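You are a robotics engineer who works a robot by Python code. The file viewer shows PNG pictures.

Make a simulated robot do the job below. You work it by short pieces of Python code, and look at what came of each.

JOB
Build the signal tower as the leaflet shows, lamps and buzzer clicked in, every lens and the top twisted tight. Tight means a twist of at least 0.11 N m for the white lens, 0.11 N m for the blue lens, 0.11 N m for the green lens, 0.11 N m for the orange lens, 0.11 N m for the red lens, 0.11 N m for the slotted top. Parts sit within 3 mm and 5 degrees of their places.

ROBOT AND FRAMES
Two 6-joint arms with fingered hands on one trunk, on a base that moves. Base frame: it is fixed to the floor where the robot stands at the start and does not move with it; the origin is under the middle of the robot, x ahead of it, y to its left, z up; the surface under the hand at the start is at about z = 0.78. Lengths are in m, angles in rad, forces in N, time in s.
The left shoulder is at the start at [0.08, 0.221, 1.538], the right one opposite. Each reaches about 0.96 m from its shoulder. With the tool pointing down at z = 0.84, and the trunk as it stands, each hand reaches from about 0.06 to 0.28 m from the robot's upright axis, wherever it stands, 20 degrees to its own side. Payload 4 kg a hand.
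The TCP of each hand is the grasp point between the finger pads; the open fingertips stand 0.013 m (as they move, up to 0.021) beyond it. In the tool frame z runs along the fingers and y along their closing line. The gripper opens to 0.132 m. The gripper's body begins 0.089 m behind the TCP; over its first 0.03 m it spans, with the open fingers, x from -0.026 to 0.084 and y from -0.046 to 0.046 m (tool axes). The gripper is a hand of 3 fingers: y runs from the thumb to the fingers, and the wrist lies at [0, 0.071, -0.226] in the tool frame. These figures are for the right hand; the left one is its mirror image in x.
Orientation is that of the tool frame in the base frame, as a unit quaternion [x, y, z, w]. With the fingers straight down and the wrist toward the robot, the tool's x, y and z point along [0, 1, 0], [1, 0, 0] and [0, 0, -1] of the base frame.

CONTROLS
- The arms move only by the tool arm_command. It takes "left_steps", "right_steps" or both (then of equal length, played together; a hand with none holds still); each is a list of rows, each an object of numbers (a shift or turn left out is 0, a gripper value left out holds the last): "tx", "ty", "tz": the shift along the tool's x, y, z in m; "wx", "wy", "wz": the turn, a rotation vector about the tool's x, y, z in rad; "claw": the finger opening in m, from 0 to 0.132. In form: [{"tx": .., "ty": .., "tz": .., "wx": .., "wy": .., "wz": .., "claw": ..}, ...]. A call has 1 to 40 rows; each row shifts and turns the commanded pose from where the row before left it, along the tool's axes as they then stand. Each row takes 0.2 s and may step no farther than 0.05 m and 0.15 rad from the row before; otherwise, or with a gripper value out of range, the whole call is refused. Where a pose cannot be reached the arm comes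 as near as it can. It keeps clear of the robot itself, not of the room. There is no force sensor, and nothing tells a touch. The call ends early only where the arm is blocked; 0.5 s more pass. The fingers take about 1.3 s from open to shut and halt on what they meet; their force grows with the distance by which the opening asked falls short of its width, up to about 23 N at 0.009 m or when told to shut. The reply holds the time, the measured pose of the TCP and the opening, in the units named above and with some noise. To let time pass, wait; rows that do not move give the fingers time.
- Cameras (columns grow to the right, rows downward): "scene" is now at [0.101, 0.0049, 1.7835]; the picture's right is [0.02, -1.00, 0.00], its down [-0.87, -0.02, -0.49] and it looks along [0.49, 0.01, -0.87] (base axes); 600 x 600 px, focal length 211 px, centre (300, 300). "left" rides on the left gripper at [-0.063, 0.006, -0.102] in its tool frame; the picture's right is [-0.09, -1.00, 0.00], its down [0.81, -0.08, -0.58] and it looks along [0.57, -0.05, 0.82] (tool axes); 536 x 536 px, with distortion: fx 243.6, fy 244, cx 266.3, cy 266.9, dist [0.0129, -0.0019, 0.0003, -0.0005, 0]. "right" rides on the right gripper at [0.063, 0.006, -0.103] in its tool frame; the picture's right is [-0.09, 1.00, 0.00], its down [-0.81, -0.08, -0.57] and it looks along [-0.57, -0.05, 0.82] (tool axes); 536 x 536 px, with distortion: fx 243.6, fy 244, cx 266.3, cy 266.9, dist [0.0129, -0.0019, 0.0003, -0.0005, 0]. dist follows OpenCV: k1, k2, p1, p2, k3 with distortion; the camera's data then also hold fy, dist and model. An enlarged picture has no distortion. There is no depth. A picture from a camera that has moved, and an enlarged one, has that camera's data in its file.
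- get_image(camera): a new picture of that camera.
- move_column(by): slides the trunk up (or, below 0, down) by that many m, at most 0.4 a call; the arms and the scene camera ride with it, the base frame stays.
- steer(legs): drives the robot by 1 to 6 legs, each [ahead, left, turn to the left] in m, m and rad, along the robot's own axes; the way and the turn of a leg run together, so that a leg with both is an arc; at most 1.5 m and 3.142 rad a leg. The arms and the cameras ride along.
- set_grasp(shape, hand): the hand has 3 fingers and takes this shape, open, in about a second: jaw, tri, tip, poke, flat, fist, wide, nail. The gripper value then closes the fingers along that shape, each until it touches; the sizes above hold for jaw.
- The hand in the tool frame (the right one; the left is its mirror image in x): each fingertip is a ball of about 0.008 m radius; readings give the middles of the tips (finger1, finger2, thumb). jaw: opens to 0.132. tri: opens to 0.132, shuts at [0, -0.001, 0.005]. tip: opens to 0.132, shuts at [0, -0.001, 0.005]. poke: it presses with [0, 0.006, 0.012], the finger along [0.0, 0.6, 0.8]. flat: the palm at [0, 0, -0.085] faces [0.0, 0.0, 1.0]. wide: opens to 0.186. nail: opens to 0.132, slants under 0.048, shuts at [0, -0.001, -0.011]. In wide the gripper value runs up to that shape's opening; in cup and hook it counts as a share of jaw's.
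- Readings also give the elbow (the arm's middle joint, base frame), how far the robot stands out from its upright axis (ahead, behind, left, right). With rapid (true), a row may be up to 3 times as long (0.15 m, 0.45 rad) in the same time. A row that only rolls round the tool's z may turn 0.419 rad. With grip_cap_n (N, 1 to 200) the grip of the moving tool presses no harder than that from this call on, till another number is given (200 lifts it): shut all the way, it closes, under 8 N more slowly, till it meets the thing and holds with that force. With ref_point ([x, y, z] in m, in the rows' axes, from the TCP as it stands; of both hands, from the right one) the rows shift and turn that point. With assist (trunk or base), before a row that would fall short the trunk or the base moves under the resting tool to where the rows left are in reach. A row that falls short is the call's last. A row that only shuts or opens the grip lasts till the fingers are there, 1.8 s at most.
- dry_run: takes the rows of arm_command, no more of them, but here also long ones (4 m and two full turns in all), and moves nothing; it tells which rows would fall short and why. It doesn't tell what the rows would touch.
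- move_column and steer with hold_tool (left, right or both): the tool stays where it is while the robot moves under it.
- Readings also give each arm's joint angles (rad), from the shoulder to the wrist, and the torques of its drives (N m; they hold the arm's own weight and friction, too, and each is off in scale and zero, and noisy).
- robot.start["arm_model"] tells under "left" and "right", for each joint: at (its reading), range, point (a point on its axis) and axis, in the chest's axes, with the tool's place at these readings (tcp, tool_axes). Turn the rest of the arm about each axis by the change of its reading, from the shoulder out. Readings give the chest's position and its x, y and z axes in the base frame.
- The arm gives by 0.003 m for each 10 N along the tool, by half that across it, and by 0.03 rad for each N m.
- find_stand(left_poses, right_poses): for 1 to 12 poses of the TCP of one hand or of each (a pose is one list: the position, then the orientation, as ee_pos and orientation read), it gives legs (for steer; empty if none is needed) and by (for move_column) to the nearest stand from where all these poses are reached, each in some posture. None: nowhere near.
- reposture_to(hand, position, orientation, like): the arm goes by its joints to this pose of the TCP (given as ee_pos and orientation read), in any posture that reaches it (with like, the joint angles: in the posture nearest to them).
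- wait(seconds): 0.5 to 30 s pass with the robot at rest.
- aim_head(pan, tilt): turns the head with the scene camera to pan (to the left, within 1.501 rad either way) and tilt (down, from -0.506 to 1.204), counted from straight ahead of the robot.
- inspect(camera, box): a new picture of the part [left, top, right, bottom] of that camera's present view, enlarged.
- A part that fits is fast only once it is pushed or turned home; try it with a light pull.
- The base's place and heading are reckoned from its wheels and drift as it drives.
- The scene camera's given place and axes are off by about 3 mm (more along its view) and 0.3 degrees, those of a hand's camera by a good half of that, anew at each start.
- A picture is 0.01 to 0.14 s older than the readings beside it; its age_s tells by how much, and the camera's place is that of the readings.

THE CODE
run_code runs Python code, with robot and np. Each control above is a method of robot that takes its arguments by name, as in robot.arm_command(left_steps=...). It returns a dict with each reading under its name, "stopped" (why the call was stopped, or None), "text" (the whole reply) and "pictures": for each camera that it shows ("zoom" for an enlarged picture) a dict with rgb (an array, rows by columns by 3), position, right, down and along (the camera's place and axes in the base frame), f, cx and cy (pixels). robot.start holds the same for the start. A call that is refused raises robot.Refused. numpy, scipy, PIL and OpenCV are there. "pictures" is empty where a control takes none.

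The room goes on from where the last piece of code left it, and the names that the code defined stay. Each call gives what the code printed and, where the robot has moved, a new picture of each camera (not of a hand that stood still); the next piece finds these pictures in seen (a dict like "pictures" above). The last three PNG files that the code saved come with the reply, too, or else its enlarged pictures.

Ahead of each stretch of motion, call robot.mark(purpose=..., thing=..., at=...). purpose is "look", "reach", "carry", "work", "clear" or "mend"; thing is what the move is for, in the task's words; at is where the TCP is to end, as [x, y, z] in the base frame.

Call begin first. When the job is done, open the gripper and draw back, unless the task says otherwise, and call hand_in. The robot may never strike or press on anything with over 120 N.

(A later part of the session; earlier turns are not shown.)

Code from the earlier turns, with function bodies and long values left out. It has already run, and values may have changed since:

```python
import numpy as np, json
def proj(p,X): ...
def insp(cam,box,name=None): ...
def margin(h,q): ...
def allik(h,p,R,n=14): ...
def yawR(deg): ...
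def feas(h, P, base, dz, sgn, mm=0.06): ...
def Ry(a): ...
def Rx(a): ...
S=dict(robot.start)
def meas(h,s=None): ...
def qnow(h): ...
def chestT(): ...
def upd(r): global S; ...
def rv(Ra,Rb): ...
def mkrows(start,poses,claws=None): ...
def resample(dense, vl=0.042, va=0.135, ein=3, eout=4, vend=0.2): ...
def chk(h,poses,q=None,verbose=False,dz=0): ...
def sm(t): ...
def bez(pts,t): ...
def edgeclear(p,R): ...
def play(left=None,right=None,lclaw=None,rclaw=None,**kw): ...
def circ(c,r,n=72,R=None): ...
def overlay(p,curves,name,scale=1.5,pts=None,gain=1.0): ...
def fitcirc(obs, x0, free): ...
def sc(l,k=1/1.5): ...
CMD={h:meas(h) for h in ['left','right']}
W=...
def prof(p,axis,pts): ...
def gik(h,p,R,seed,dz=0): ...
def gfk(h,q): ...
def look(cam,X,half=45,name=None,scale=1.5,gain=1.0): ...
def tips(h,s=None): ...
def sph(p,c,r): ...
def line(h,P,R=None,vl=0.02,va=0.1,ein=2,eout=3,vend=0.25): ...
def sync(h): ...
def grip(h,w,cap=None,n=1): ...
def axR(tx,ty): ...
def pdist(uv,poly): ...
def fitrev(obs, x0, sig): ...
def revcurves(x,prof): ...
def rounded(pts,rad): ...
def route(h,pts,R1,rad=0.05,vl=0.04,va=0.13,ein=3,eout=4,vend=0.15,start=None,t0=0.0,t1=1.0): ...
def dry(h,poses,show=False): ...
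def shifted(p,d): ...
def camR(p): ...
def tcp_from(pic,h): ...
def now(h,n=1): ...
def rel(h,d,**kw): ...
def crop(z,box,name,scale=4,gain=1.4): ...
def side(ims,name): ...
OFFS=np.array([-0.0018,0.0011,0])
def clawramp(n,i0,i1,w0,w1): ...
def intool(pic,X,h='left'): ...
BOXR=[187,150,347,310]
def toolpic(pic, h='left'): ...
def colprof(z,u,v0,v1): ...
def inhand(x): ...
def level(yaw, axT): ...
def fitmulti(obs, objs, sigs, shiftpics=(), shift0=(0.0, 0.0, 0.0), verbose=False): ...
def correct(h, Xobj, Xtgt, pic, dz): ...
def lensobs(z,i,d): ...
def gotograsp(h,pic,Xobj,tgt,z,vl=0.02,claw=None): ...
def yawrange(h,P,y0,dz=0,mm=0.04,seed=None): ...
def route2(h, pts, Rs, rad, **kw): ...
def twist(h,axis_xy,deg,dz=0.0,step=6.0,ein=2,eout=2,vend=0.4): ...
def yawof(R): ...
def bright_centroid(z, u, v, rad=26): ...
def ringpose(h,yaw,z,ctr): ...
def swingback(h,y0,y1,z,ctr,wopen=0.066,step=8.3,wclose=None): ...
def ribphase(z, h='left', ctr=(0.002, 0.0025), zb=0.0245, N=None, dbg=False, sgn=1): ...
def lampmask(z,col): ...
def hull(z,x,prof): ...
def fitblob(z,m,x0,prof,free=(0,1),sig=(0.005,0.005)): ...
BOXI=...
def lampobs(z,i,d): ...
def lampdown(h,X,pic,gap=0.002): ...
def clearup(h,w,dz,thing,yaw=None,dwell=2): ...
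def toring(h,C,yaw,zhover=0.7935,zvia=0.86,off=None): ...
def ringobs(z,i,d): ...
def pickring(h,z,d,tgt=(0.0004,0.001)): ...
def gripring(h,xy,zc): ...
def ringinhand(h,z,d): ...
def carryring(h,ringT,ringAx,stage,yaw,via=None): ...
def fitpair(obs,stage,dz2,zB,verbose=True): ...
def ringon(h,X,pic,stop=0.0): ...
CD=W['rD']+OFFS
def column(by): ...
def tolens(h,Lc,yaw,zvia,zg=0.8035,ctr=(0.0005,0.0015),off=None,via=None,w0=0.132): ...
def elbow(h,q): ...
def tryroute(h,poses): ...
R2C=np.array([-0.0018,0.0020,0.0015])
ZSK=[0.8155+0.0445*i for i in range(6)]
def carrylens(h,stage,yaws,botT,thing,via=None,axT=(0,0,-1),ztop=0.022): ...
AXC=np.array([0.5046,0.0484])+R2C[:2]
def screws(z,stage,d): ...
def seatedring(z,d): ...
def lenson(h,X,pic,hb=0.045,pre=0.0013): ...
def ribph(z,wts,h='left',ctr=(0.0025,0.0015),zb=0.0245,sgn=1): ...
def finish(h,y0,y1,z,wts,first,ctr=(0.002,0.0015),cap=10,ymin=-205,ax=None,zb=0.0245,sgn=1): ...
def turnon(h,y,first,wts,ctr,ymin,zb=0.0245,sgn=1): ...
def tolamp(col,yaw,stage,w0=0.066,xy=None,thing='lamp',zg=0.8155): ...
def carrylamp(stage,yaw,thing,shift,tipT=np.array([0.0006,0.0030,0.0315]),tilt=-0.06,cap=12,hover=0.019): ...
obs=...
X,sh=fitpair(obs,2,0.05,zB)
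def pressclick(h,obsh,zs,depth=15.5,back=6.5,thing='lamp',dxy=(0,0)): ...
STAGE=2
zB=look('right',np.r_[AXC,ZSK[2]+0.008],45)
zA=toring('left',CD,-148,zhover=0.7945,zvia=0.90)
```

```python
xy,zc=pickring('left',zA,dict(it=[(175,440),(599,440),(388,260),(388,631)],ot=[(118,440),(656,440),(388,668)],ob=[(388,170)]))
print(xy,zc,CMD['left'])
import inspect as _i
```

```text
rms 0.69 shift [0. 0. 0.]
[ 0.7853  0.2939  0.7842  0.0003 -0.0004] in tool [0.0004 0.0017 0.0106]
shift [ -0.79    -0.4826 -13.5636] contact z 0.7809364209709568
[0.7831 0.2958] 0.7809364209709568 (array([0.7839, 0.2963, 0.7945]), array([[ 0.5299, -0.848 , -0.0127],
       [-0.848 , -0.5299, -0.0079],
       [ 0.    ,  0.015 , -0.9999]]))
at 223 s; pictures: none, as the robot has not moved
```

```python
zA=gripring('left',xy,zc); print(S['left_gripper'] if 'left_gripper' in S else [k for k in S])
```

```text
left at [0.7873 0.2945 0.7796] err mm [ 4.2 -1.3  2.2] rot err [-0.0026 -0.0069 -0.0044] w 0.0499 t 226.6
[[-0.0115, 0.0331, -0.0093], [0.0119, 0.0323, -0.0092], [0.0, -0.0332, -0.0113]] [0.36, 8.93, 1.15, 5.45, 0.07, 0.15, 0.0]
left at [0.7863 0.295  0.7915] err mm [ 3.2 -0.8 -0.9] rot err [-0.0032  0.0003 -0.0044] w 0.0378 t 228.0
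[[-0.0118, 0.0272, -0.0107], [0.0118, 0.027, -0.0107], [-0.0003, -0.0264, -0.0112]]
['stopped', 'text', 'clock', 'left_ee_pos', 'left_orientation', 'left_width', 'left_shape', 'left_fingertips', 'left_joint angles', 'left_joint torques', 'left_elbow', 'right_ee_pos', 'right_orientation', 'right_width', 'right_shape', 'right_fingertips', 'right_joint angles', 'right_joint torques', 'right_elbow', 'trunk travel left (down, up)', 'robot x, y, heading', 'stands out', 'chest position', 'chest axes', 'head pan, tilt', 'pictures', 'arm_model', "right joints allow a turn about the tool's z of", "left joints allow a turn about the tool's z of"]
at 228 s; pictures: scene, left, b.png, a.png
```

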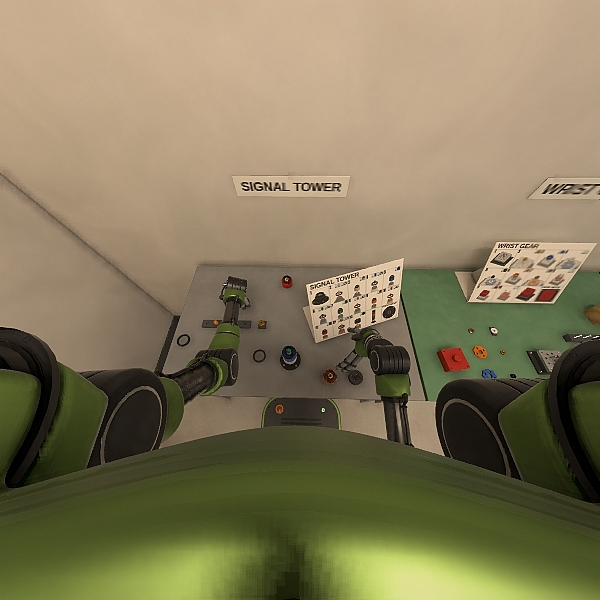

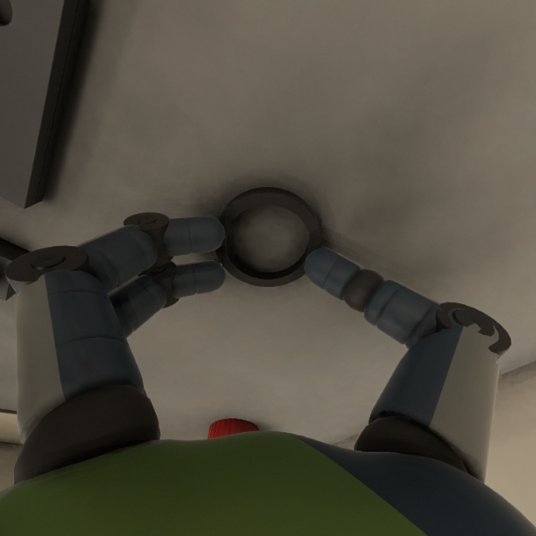

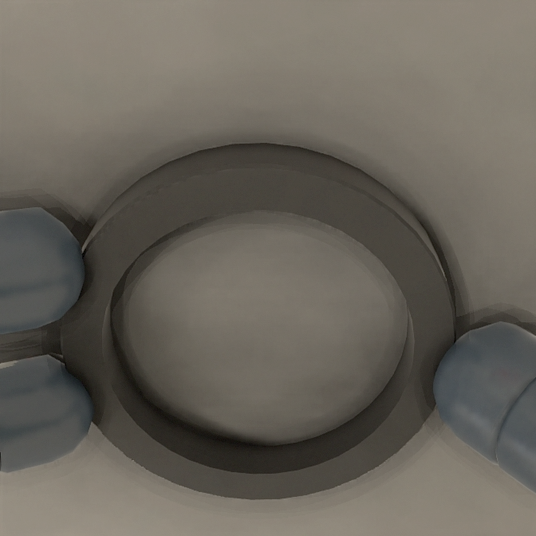

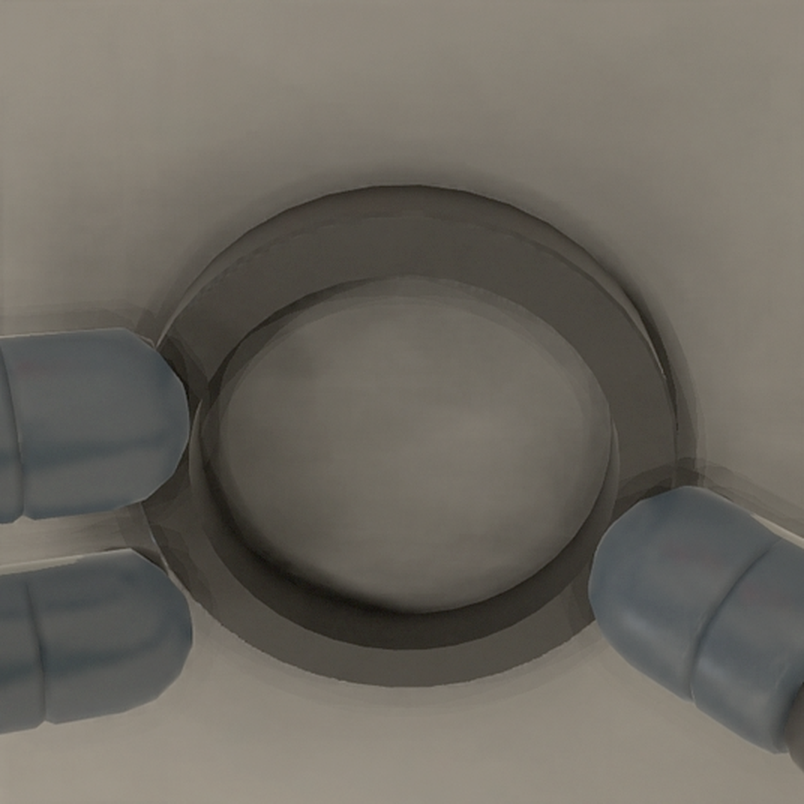

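```python
zT=toolpic(zA,'left')
d0={k:[(u*1.5,v*1.5) for u,v in L] for k,L in dict(it=[(112,322),(413,322),(262,211),(262,474)],ot=[(60,340),(455,330),(262,499)],ob=[(250,143)]).items()}
X,_=fitmulti(ringobs(zT,0,d0),[[0,0.001,0.002,0,0.0]],[[.01,.01,.005,.03,.03]],verbose=True); print('bottom',X[0])
d1=dict(it=[(191,465),(620,460),(408,276),(408,650)],ot=[(677,445),(408,687)],ob=[(405,185)])
X,_=fitmulti(ringobs(zT,0,d1),[[0,0.001,-0.008,0,0.0]],[[.01,.01,.005,.03,.03]],verbose=True); print('now',X[0])
print(pickring('left',zA,d1))
pc,Rc=tcp_from(zA,'left'); print(pc)
```

```text
(0, 0, 0.0222) [-5.2 -1.4 -0.6  0.2]
(0, -0.0004, 0.028) [1.1 0.3 0. ]
(0, -0.0078, 0.028) [1.9]
rms 2.06 shift [0. 0. 0.]
bottom [ 0.     -0.0011  0.0038  0.0007  0.0839]
(0, 0, 0.0222) [-0.5 -0.4 -0.7  0.1]
(0, -0.0004, 0.028) [-0.   0.2]
(0, -0.0078, 0.028) [1.]
rms 0.53 shift [0. 0. 0.]
now [ 0.001   0.0003 -0.0082  0.0007 -0.0017]
rms 0.53 shift [0. 0. 0.]
[ 0.7859  0.2953  0.7849 -0.0001  0.0001] in tool [ 0.001  -0.0003  0.0082]
shift [  1.2526   0.0773 -11.2188] contact z 0.7812176272850868
(array([0.7844, 0.2959]), np.float64(0.7812176272850868))
[0.7852 0.296  0.7931]
at 228 s; pictures: none, as the robot has not moved
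```

```python
def gripring(h,xy,zc,reopen=False,R=None):
    p0,R0=CMD[h]; R=R0 if R is None else R
    pre=[p0[2]]*2 if reopen else []
    zs=pre+[p0[2]-0.001,zc+0.007,zc+0.003,zc+0.0005,zc-0.001,zc-0.002,zc-0.0027,zc-0.003]+[zc-0.003]*4
    zs+=[zc-0.003+0.0007*k for k in range(1,10)]+[zc+0.0033]
    cl=([0.052,None] if reopen else [])+[None]*6+[0.036]
    play(**{h:[(np.r_[xy,z],R) for z in zs],h[0]+'claw':cl},grip_cap_n=6); print(S[h+'_fingertips'],S[h+'_joint torques'])
    z1=insp(h,BOXR); overlay(z1,[],'a.png',gain=1.6); return z1
robot.mark(purpose='mend',thing='ring',at=[0.7844,0.2959,0.779])
zA=gripring('left',np.array([0.7842,0.2959]),0.7811,reopen=True,R=yawR(-148)@Rx(-0.025))
```

```text
left at [0.7875 0.2928 0.7837] err mm [ 3.3 -3.1 -0.7] rot err [ 0.0025  0.0007 -0.0027] w 0.0439 t 233.6
[[-0.0118, 0.0307, -0.0114], [0.0118, 0.0299, -0.0101], [0.0, -0.0289, -0.013]] [0.75, 11.13, 1.62, 7.68, -0.19, 0.59, 0.0]
at 234 s; pictures: scene, left, a.png
```

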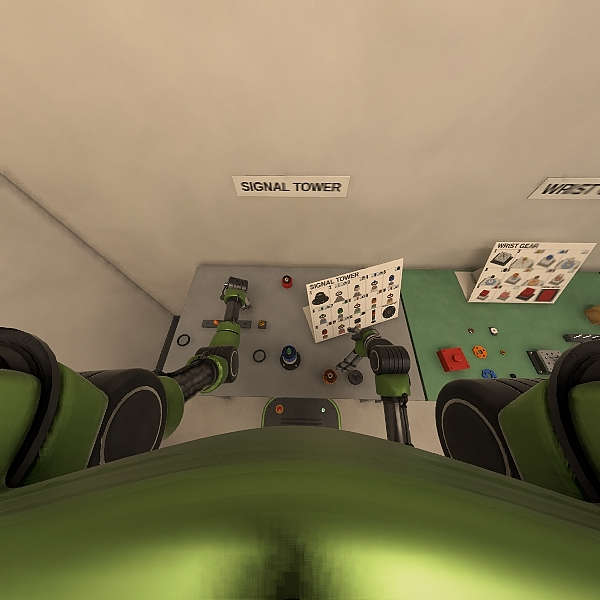

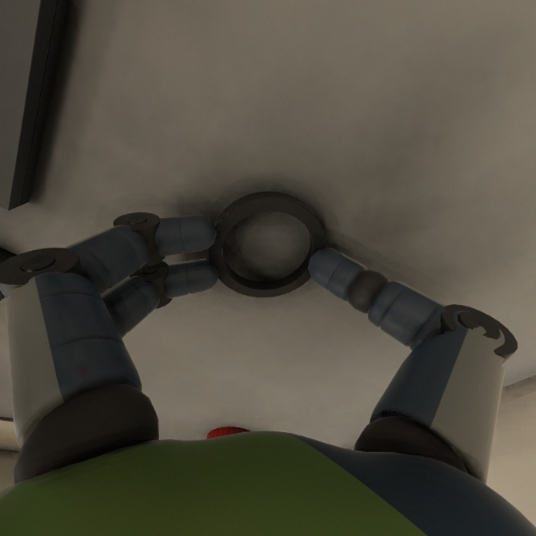

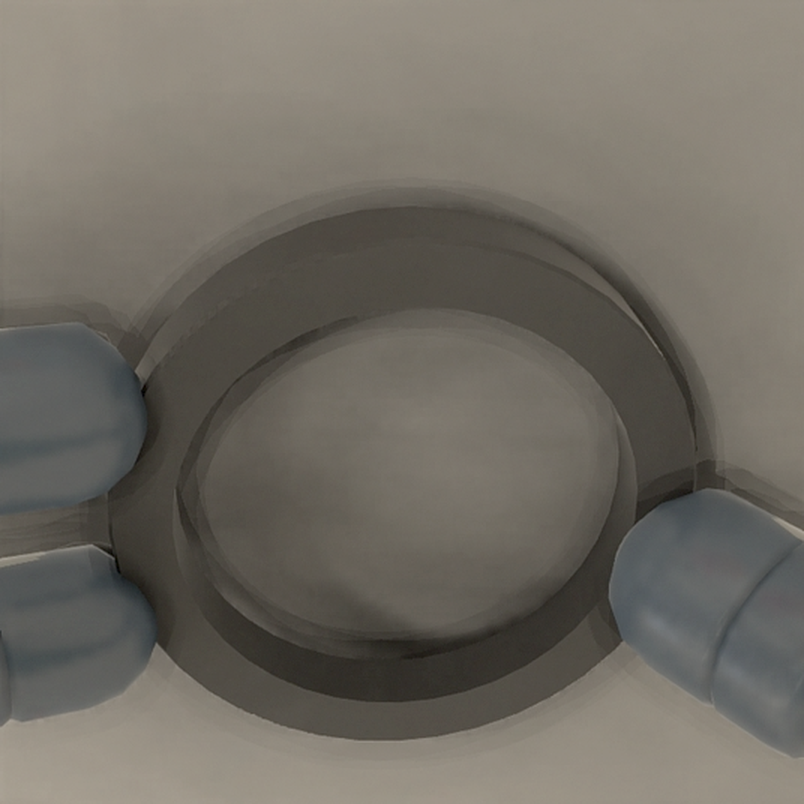

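```python
robot.mark(purpose='carry',thing='ring',at=[0.504,0.05,float(ZSK[STAGE])])
rel('left',[0,0,12],vl=0.005,ein=2,eout=1,vend=0.8); print(S['left_fingertips'])
zA=insp('left',BOXR); overlay(zA,[],'a.png',gain=1.6)
```

```text
left at [0.7868 0.2937 0.7938] err mm [ 2.6 -2.2 -2.6] rot err [-0.0002 -0.0001 -0.0027] w 0.0429 t 235.0
[[-0.0118, 0.0298, -0.0107], [0.0122, 0.029, -0.0111], [-0.0001, -0.0301, -0.0122]]
at 235 s; pictures: scene, left, a.png
```

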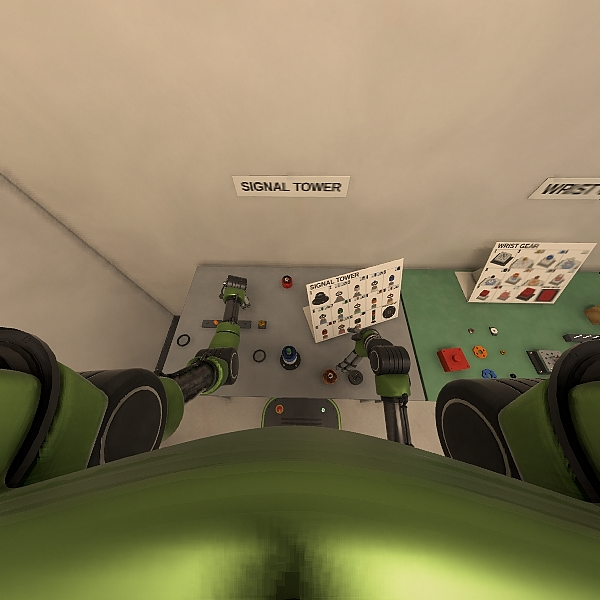

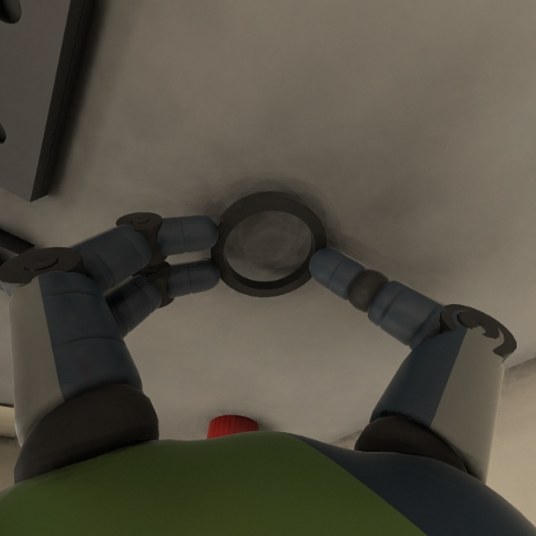

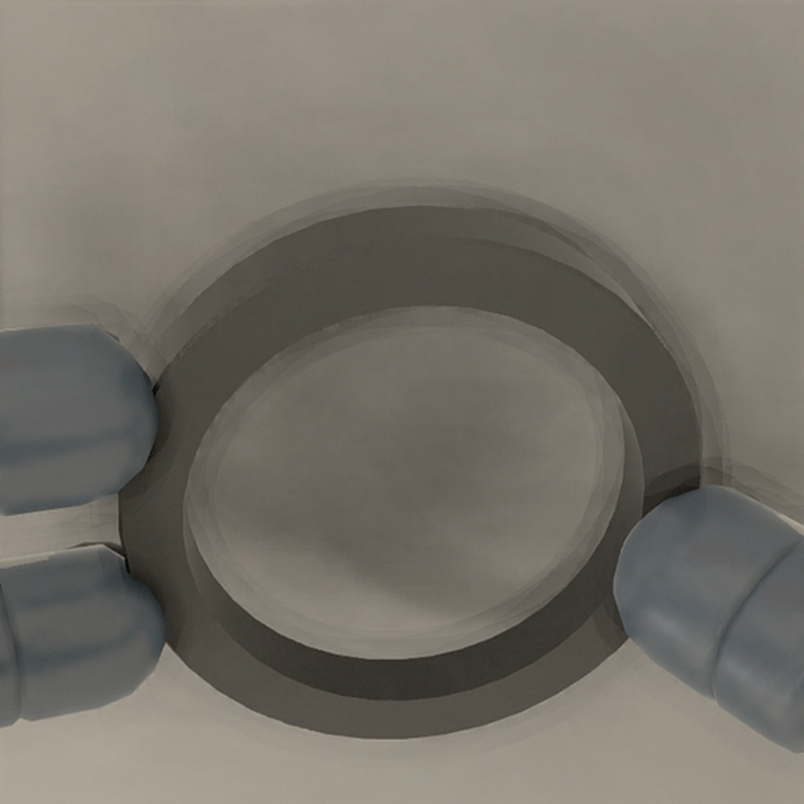

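```python
ringT,ringAx=ringinhand('left',zA,dict(it=[(183,520),(643,492),(430,305),(395,700)],ot=[(119,525),(701,462),(390,739),(440,237)],ob=[(420,205)],ib=[(390,659),(624,462)]))
print(ringT,ringAx)
zA,zB=carryring('left',ringT,ringAx,2,-160)
```

```text
rms 1.28 shift [0. 0. 0.]
[-0.0004  0.0011  0.0021 -0.0144  0.0853]
[-0.0004 -0.0011 -0.0021] [-0.0143 -0.085  -0.9963]
chk left: n=21 margin 0.347 err 0.0000 maxdq 0.12 elbow z 1.091 qend [-0.9  -0.32  2.12 -0.74 -1.52 -1.96]
left at [0.5051 0.0473 0.9192] err mm [ 3.1 -2.4 -0.6] rot err [-0.0016 -0.0025 -0.0005] w 0.0423 t 239.6
[[-0.0115, 0.0302, -0.0096], [0.012, 0.0304, -0.01], [-0.0003, -0.0288, -0.0129]]
at 240 s; pictures: scene, left, a.png, b.png
```

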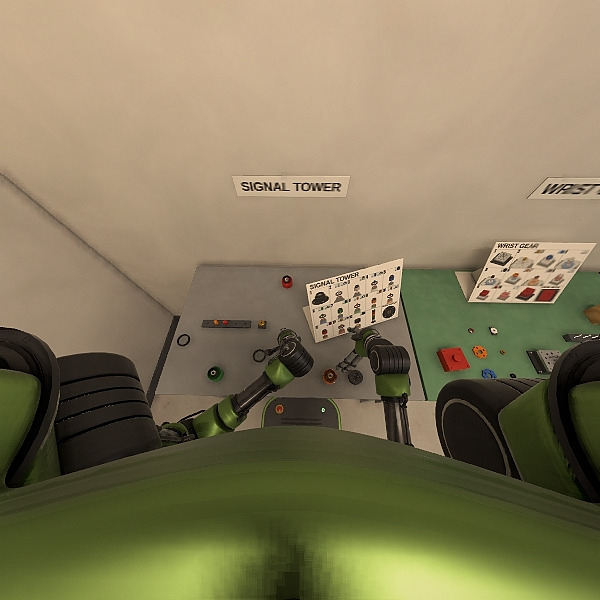

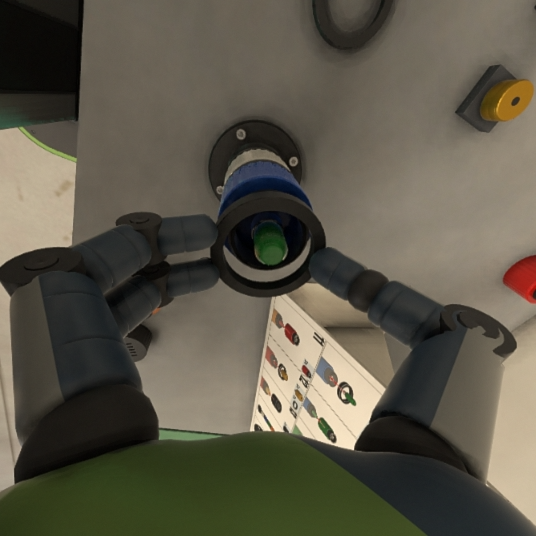

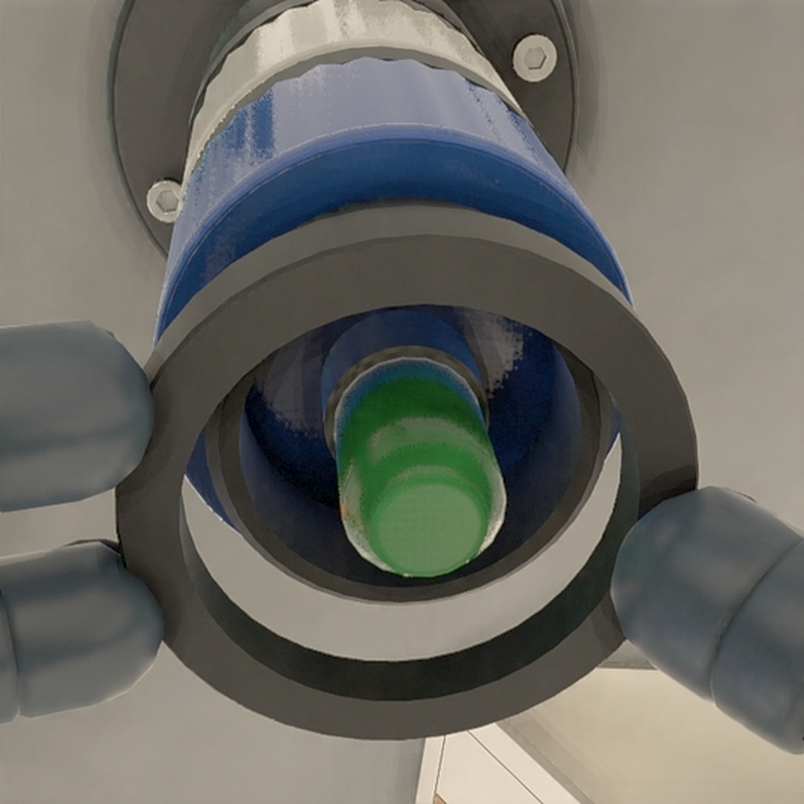

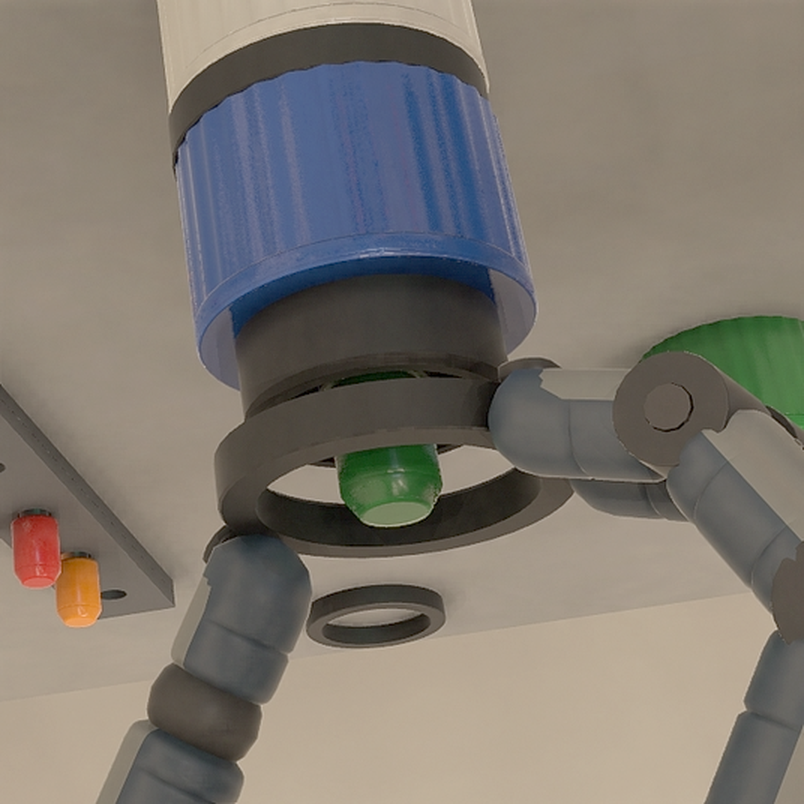

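```python
obs=lensobs(zA,0,dict(rimout=[(218,440),(601,420),(410,602),(290,560),(540,548)],rimin=[(240,420),(581,410)],sock=[(325,410),(488,400),(405,346)],sh=[(405,140),(250,200),(560,205)]))+[(zA,0,0.022,0,sc([(427,527)]))]
obs+=ringobs(zA,1,dict(it=[(180,520),(640,492),(430,305),(395,701)],ot=[(116,525),(698,462),(390,740),(440,236)],ob=[(418,204)],ib=[(390,660),(622,462)]))
obs+=lensobs(zB,0,dict(sh=[(198,350),(536,305),(370,254)],neckb=[(370,275),(236,345),(499,315)],rimout=[(370,357)]))+[(zB,0,0.022,0,sc([(396,513)]))]
obs+=ringobs(zB,1,dict(it=[(257,505),(400,446),(390,542)],ot=[(220,510),(400,428),(390,556),(573,485)],ob=[(390,378),(216,455)]))
X=fitpair(obs,2,0.017,zB)
```

```text
(0, 0.0038, 0.0217) [-7.4 -4.8 -0.  -7.6 -1.7]
(0, 0.005, 0.018) [2.  3.2]
(0, 0, 0.009) [0.8 1.8 0.3]
(0, -0.0098, 0.028) [-1.7 -6.1 -6.5]
(0, 0.022, 0) [0.6 0.3]
(1, 0, 0.0222) [ 1.6  0.7 -1.2 -0.4]
(1, -0.0004, 0.028) [ 3.8  1.  -0.5  0.1]
(1, -0.0078, 0.028) [4.2]
(1, -0.0082, 0.0222) [2.6 1.6]
(0, -0.0098, 0.028) [-0.5 -0.4 -0.8]
(0, -0.009, 0.0217) [ 0.8 -0.5  0.5]
(0, 0.0038, 0.0217) [-4.]
(0, 0.022, 0) [-0.4 -0.1]
(1, 0, 0.0222) [ 0.9 -0.8 -2.6]
(1, -0.0004, 0.028) [ 0.2 -0.5  0.6  0.2]
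(1, -0.0078, 0.028) [2.1 1.1]
rms 2.7 shift [-0.003  -0.0055 -0.0036]
[[ 0.5048  0.0474  0.9015 -0.0005  0.0024]
 [ 0.504   0.0464  0.9216 -0.0188  0.0199]] offset mm [-0.8566 -0.9982 20.0599]
at 240 s; pictures: none, as the robot has not moved
```

```python
Xf,sh=X
def cs(x,L): 
    R=axR(x[3],x[4]); return [circ(x[:3]+R[:,2]*h,r,120,R) for h,r in L]
RINGC=[(0,0.0222),(-0.0004,0.028),(-0.0078,0.028),(-0.0082,0.0222)]; LENSC=[(0.005,0.018),(0.0038,0.0217),(-0.009,0.0217),(-0.0098,0.028),(0,0.009),(0.022,0.0052)]
def ov(z,sets,name,gain=1.6):
    from PIL import Image,ImageDraw
    im=np.clip(255*(z['rgb']/255.)**(1/gain),0,255).astype(np.uint8); I=Image.fromarray(im).resize((int(im.shape[1]*1.5),int(im.shape[0]*1.5)),Image.LANCZOS); D=ImageDraw.Draw(I)
    for L,col in sets:
        for c_ in L:
            for u,v in proj(z,c_)*1.5: D.ellipse([u-0.8,v-0.8,u+0.8,v+0.8],fill=col)
    I.save(name)
ov(zA,[(cs(Xf[0],LENSC),'yellow'),(cs(Xf[1],RINGC),'red')],'a.png'); ov(shifted(zB,sh),[(cs(Xf[0],LENSC),'yellow'),(cs(Xf[1],RINGC),'red')],'b.png')
```

```text
at 240 s; pictures: a.png, b.png
```

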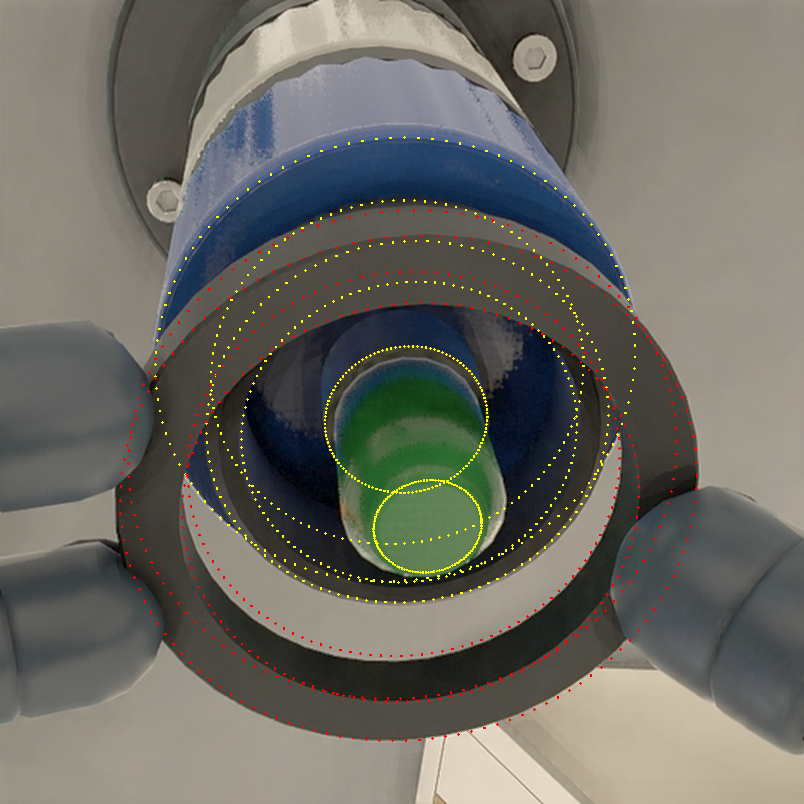

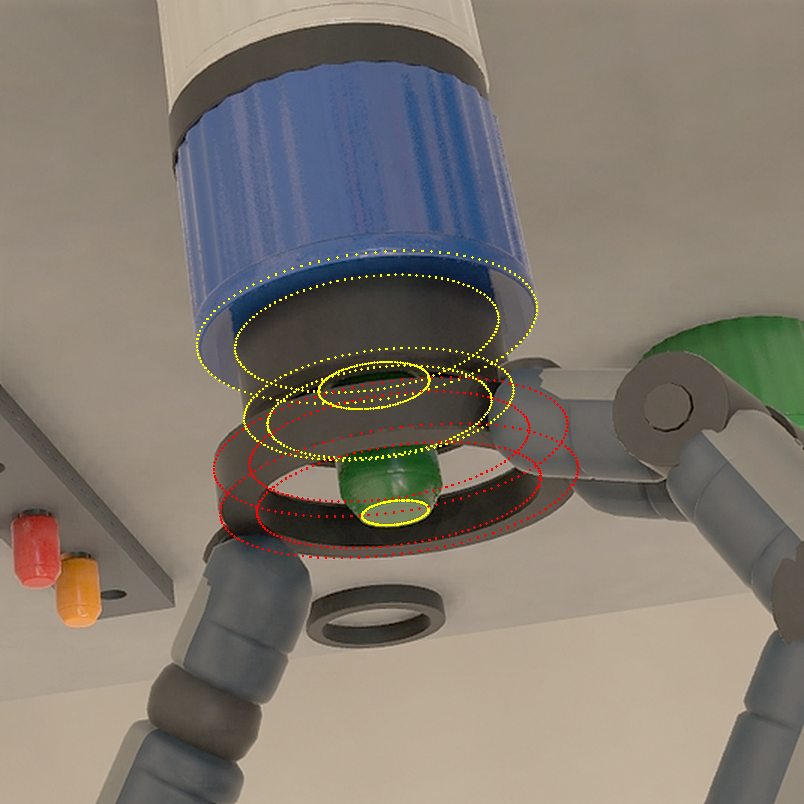

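```python
obs=lensobs(zA,0,dict(rimout=[(207,430),(611,425),(410,602)],rimin=[(240,420),(581,410)],sock=[(325,410),(488,400),(405,346)],sh=[(405,139)]))+[(zA,0,0.022,0,sc([(427,527)]))]
obs+=ringobs(zA,1,dict(it=[(180,520),(640,492),(430,305),(395,701)],ot=[(116,525),(698,462),(390,740),(440,236)],ob=[(418,204)],ib=[(390,660),(622,462)]))
obs+=lensobs(zB,0,dict(sh=[(198,350),(536,305),(370,253)],neckb=[(370,275),(236,345),(499,315)]))+[(zB,0,0.022,0,sc([(396,513)]))]
obs+=ringobs(zB,1,dict(it=[(257,505),(400,446),(390,542)],ot=[(220,510),(400,428),(390,556),(573,485)],ob=[(390,378),(216,455)]))
Xf,sh=fitpair(obs,2,0.017,zB)
if np.linalg.norm((Xf[1]-Xf[0])[:2])<0.0025:
    ringon('left',Xf,zA)
    zA2=insp('left',BOXR); overlay(zA2,[],'a.png',gain=1.6); zB2=look('right',np.r_[AXC,ZSK[2]],50,'b.png',gain=1.6)
```

```text
(0, 0.0038, 0.0217) [-1.1  0.3 -0.6]
(0, 0.005, 0.018) [1.3 1.7]
(0, 0, 0.009) [ 0.7  0.7 -0.5]
(0, -0.0098, 0.028) [-3.2]
(0, 0.022, 0) [0.9 0.9]
(1, 0, 0.0222) [-0.1 -0.3 -1.4 -1.2]
(1, -0.0004, 0.028) [ 1.5 -0.2 -1.2 -0.6]
(1, -0.0078, 0.028) [2.9]
(1, -0.0082, 0.0222) [2.4 1.4]
(0, -0.0098, 0.028) [-0.4 -0.4 -0.3]
(0, -0.009, 0.0217) [ 0.7 -0.3  0.5]
(0, 0.022, 0) [-0.3 -0.3]
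(1, 0, 0.0222) [ 0.2 -1.5 -2.1]
(1, -0.0004, 0.028) [-0.1 -1.2  1.1 -0.7]
(1, -0.0078, 0.028) [1.4 0.5]
rms 1.21 shift [-0.0033 -0.0052 -0.0024]
[[ 0.5045  0.048   0.9026 -0.0016  0.0002]
 [ 0.5037  0.0468  0.9226 -0.0034  0.0158]] offset mm [-0.8793 -1.1254 19.9861]
move [ 0.8726  1.1563 -1.5049]
left at [0.5045 0.0497 0.8996] err mm [ 1.6 -1.2  0.6] rot err [ 0.0027 -0.0052 -0.0026] w 0.0425 t 241.9
[[-0.0115, 0.0302, -0.0096], [0.012, 0.0304, -0.01], [-0.0003, -0.0288, -0.0129]] [0.57, 0.63, 1.28, 7.56, -0.24, 0.22, -0.09]
at 242 s; pictures: scene, left, a.png, b.png
```

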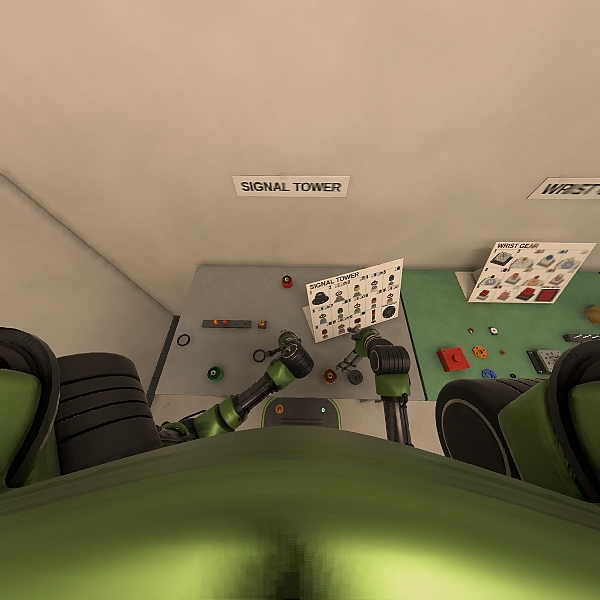

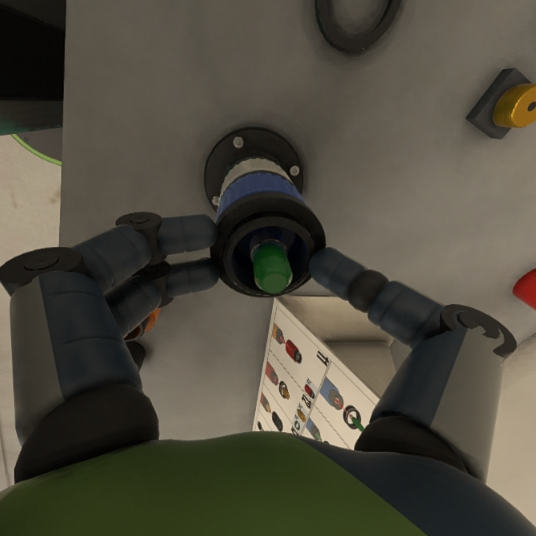

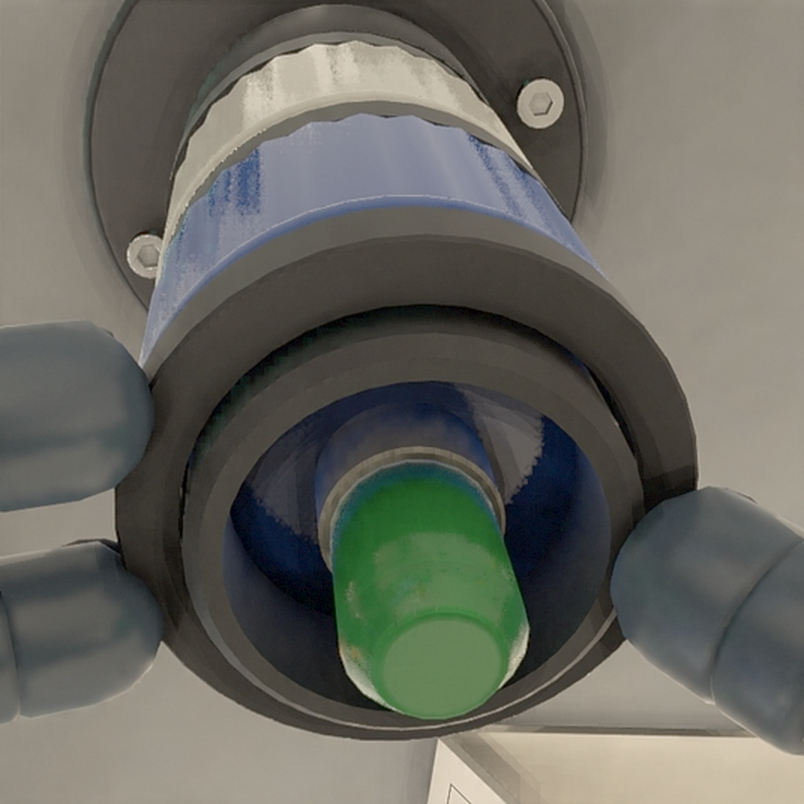

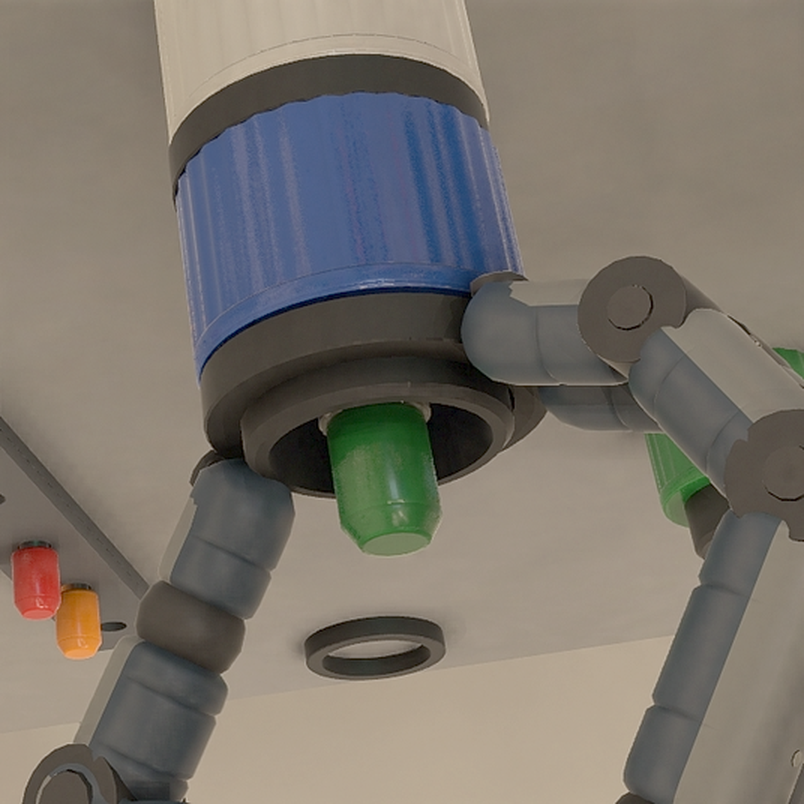

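```python
clearup('left',0.056,0.02,'ring',yaw=-155,dwell=3)
```

```text
left at [0.5035 0.049  0.918 ] err mm [ 0.6 -1.9 -1. ] rot err [-0.0005 -0.0044  0.0012] w 0.0555 t 244.3
at 244 s; pictures: scene, left
```

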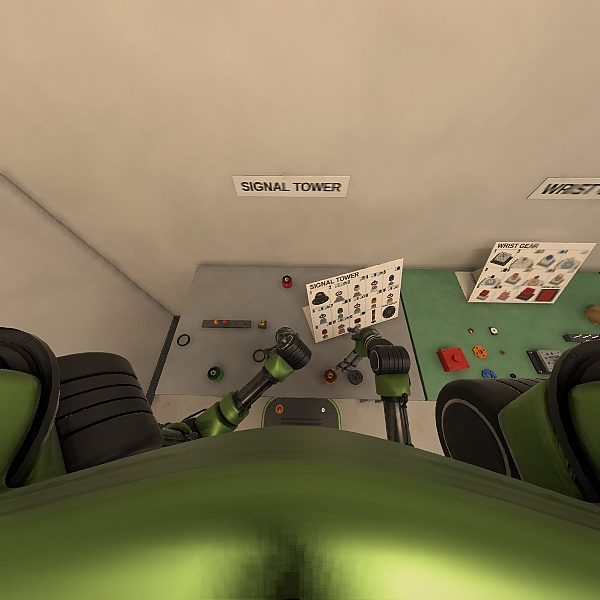

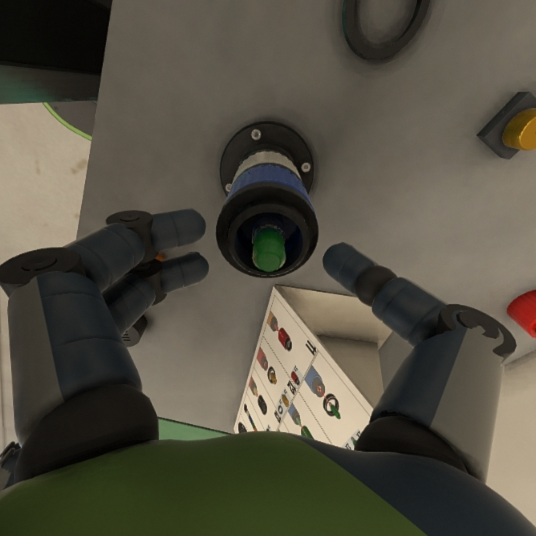

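```python
def scan(h,P,dz,yaws):
    out=[]
    for y in yaws:
        best=None
        for seed in ([-0.8,-0.28,2.1,-0.6,-1.6,-1.9],[0.08,0.27,1.1,-0.4,-0.8,-2.4],[0,0.2,1.7,0,-1.4,-0.8]):
            q,e=gik(h,np.array(P),yawR(y),seed,dz)
            if e<1e-3:
                m=margin(h,q)
                if best is None or m>best[0]: best=(round(m,2),round(abs(elbow(h,q)[1]),2))
        out.append((y,best))
    return out
for dz in (0,0.06,0.12):
    print('dz',dz)
    print(' green',scan('left',[0.435,0.357,0.8045],dz,[-20,-40,-60,-80,-100,-120]))
    print(' lampO',scan('left',[0.665,0.404,0.80],dz,[-120,-140,-160]))
    print(' ringB',scan('left',[0.583,0.541,0.778],dz,[-60,-90,-120,-150]))
    print(' ringA',scan('left',[0.518,0.187,0.778],dz,[-90,-120,-150]))
    print(' buzz',scan('left',[0.665,0.19,0.795],dz,[-120,-150,-180]))
    for s in (2,3,4,5): print(' tower',s,[a[0] for a in yawrange('left',[0.503,0.05,ZSK[s]+0.027],-160,dz) or []])
```

```text
dz 0
 green [(-20, (0.04, np.float64(0.19))), (-40, (0.21, np.float64(0.19))), (-60, (0.42, np.float64(0.18))), (-80, (0.66, np.float64(0.17))), (-100, (0.63, np.float64(0.16))), (-120, (0.59, np.float64(0.14)))]
 lampO [(-120, (0.77, np.float64(0.24))), (-140, (0.29, np.float64(0.23))), (-160, None)]
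 ringB [(-60, (0.66, np.float64(0.29))), (-90, (0.99, np.float64(0.27))), (-120, (0.31, np.float64(0.26))), (-150, None)]
 ringA [(-90, (0.33, np.float64(0.24))), (-120, (0.66, np.float64(0.25))), (-150, (0.73, np.float64(0.26)))]
 buzz [(-120, (0.7, np.float64(0.21))), (-150, (0.75, np.float64(0.22))), (-180, None)]
 tower 2 [-206, -124]
 tower 3 [-206, -132]
 tower 4 [-204, -142]
 tower 5 [-192, -154]
dz 0.06
 green [(-20, (0.2, np.float64(0.2))), (-40, (0.35, np.float64(0.19))), (-60, (0.55, np.float64(0.19))), (-80, (0.74, np.float64(0.18))), (-100, (0.69, np.float64(0.17))), (-120, (0.65, np.float64(0.15)))]
 lampO [(-120, (0.9, np.float64(0.24))), (-140, (0.38, np.float64(0.24))), (-160, None)]
 ringB [(-60, (0.78, np.float64(0.31))), (-90, (0.95, np.float64(0.29))), (-120, (0.42, np.float64(0.28))), (-150, None)]
 ringA [(-90, (0.47, np.float64(0.23))), (-120, (0.79, np.float64(0.24))), (-150, (0.79, np.float64(0.25)))]
 buzz [(-120, (0.85, np.float64(0.2))), (-150, (0.88, np.float64(0.21))), (-180, (0.0, np.float64(0.22)))]
 tower 2 [-206, -110]
 tower 3 [-206, -120]
 tower 4 [-206, -130]
 tower 5 [-204, -138]
dz 0.12
 green [(-20, (0.36, np.float64(0.21))), (-40, (0.5, np.float64(0.2))), (-60, (0.68, np.float64(0.2))), (-80, (0.82, np.float64(0.19))), (-100, (0.77, np.float64(0.18))), (-120, (0.73, np.float64(0.16)))]
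 lampO [(-120, (0.8, np.float64(0.26))), (-140, (0.55, np.float64(0.26))), (-160, None)]
 ringB [(-60, None), (-90, (0.43, np.float64(0.33))), (-120, (0.62, np.float64(0.31))), (-150, None)]
 ringA [(-90, (0.63, np.float64(0.22))), (-120, (0.93, np.float64(0.23))), (-150, (0.89, np.float64(0.24)))]
 buzz [(-120, (0.82, np.float64(0.19))), (-150, (0.95, np.float64(0.21))), (-180, (0.05, np.float64(0.21)))]
 tower 2 [-208, -94]
 tower 3 [-208, -106]
 tower 4 [-206, -118]
 tower 5 [-206, -126]
at 244 s; pictures: none, as the robot has not moved
```

```python
Lc=W['green']+OFFS; print(Lc)
robot.mark(purpose='reach',thing='green lens',at=[float(Lc[0]),float(Lc[1]),0.8045])
column(0.118)
upd(robot.set_grasp(shape='jaw',hand='left'))
for yaw in (-40,-55,-70,-85,-100):
    for via in (None,[np.array([0.52,0.27,0.97])]):
        Rg=yawR(yaw); Pg=np.r_[Lc[:2]+R2C[:2],0.8045]-Rg@[0.0005,0.0015,0]
        poses=route('left',(via or [])+[np.r_[Pg[:2],0.90],Pg],Rg,rad=[0.05]*len(via or [])+[0.035],eout=5,vend=0.15)
        print(yaw,via is not None,tryroute('left',poses))
```

```text
[0.4346 0.3565 0.825 ]
left err [ 1.2 -1.8 -1.2]
right err [-0.3 -1.7 -2.9]
column 0.11559999999999993 [-0.838, 0.002]
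-40 False (21, 0.27, np.float64(0.187), 'every row is in reach')
-40 True (21, 0.26, np.float64(0.189), 'every row is in reach')
-55 False (19, 0.36, np.float64(0.185), 'every row is in reach')
-55 True (19, 0.38, np.float64(0.185), 'every row is in reach')
-70 False (17, 0.41, np.float64(0.18), 'every row is in reach')
-70 True (17, 0.43, np.float64(0.18), 'every row is in reach')
-85 False (15, 0.44, np.float64(0.172), 'every row is in reach')
-85 True (16, 0.44, np.float64(0.173), 'every row is in reach')
-100 False (15, 0.44, np.float64(0.162), 'left hand would fall short: row 10, 11 (row 10: the arm would meet the')
-100 True (15, 0.44, np.float64(0.162), 'left hand would fall short: row 10, 11 (row 10: the arm would meet the')
at 247 s; pictures: scene, right, left
```

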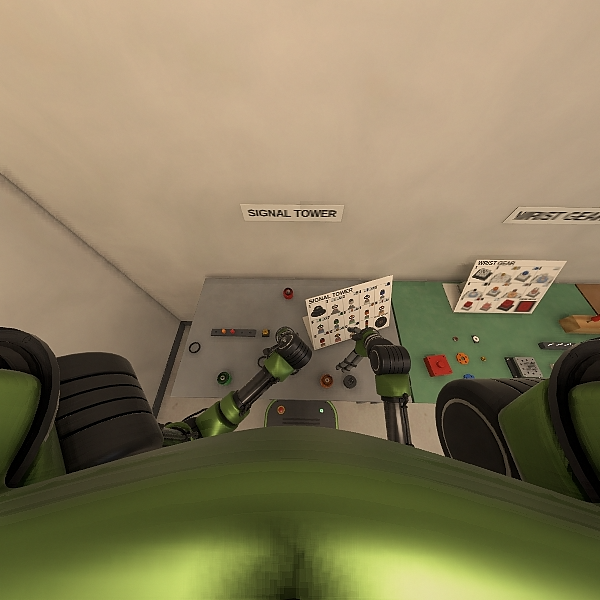

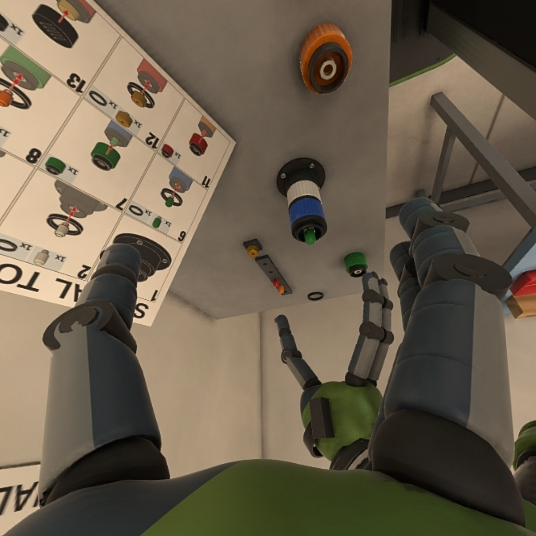

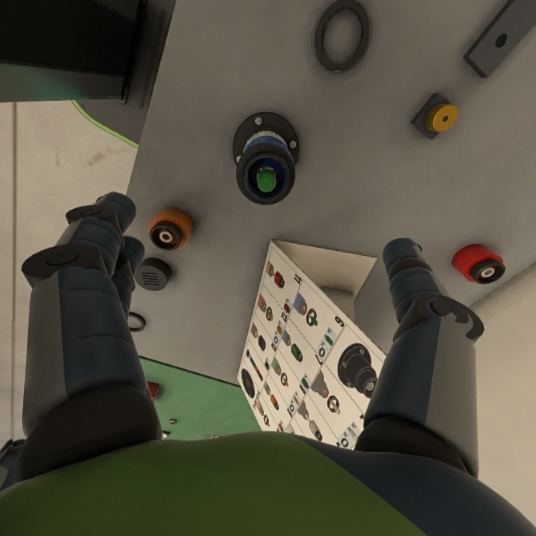

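```python
zA=tolens('left',Lc,-80,0.90,zg=0.8045)
```

```text
chk left: n=16 margin 0.434 err 0.0001 maxdq 0.16 elbow z 1.216 qend [ 0.38 -0.34  1.44 -0.79 -1.1  -1.4 ]
left at [0.4354 0.3608 0.8046] err mm [3.3 0.9 0.1] rot err [ 0.002   0.0002 -0.0063] w 0.0759 t 251.1
at 251 s; pictures: scene, left, a.png
```

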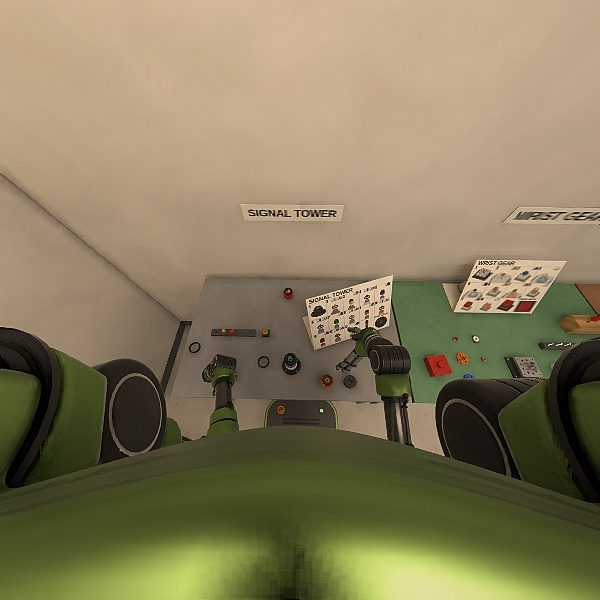

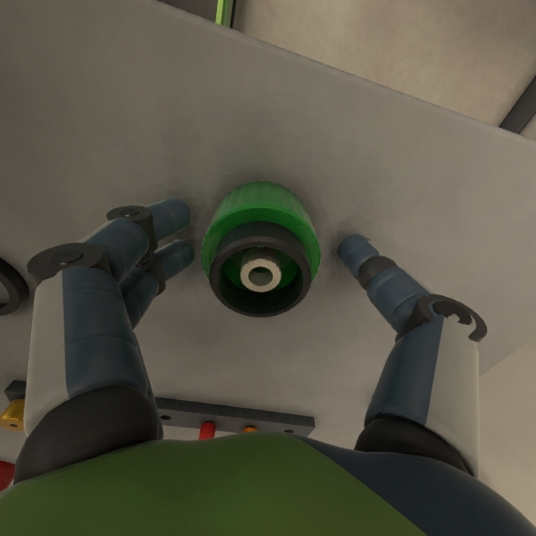

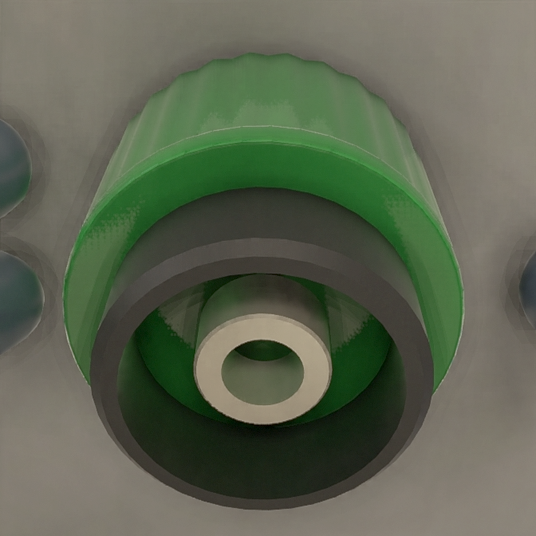

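```python
def s15(d): return {k:[(u*1.5,v*1.5) for u,v in L] for k,L in d.items()}
def lensintool(h,z,d):
    zT=toolpic(z,h); X,_=fitmulti(lensobs(zT,0,s15(d)),[[0,0,0.017,0,0]],[[.01,.01,.01,.003,.003]],verbose=True); v,a=inhand(X[0]); print('socket in tool',v); return v
v=lensintool('left',zA,dict(hole=[(222,372),(305,372),(263,340),(263,405)],sock=[(194,368),(332,368),(263,424)],rimin=[(118,385),(406,385),(262,274),(262,500)],rimout=[(91,370),(434,370),(262,238),(262,510)],neckb=[(262,187)],sh=[(64,300),(464,300)]))
```

```text
(0, 0, 0.0053) [ 0.6  1.3 -0.5  0.9]
(0, 0, 0.009) [ 0.2  0.  -0.9]
(0, 0.005, 0.018) [ 0.3 -0.1 -1.   1.9]
(0, 0.0038, 0.0217) [-0.8 -0.3  0.8 -0.3]
(0, -0.009, 0.0217) [3.1]
(0, -0.0098, 0.028) [-0.8 -1.3]
rms 1.12 shift [0. 0. 0.]
socket in tool [ 0.0019  0.0028 -0.0171]
at 251 s; pictures: none, as the robot has not moved
```

```python
grip('left',0,cap=12)
out=carrylens('left',2,(-110,-100),np.array([0.0018,0.0018,0.0275]),'green lens')
if out: zA,zB=out
```

```text
left grip w 0.0485 tips [[-0.0123, 0.0321, 0.0049], [0.012, 0.0331, 0.0045], [-0.0003, -0.0329, 0.0043]] at [0.4346 0.3578 0.8036] err [ 2.5 -2.1 -0.9] t 252.8
chk left: n=16 margin 0.058 err 0.0000 maxdq 0.18 elbow z 1.207 qend [-0.79 -0.14  1.7  -0.6  -1.95 -1.07]
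left at [0.5026 0.0507 0.9404] err mm [ 1.3 -1.8 -1.1] rot err [-0.004   0.0003  0.0003] w 0.0481 t 256.6
at 257 s; pictures: scene, left, a.png, b.png
```

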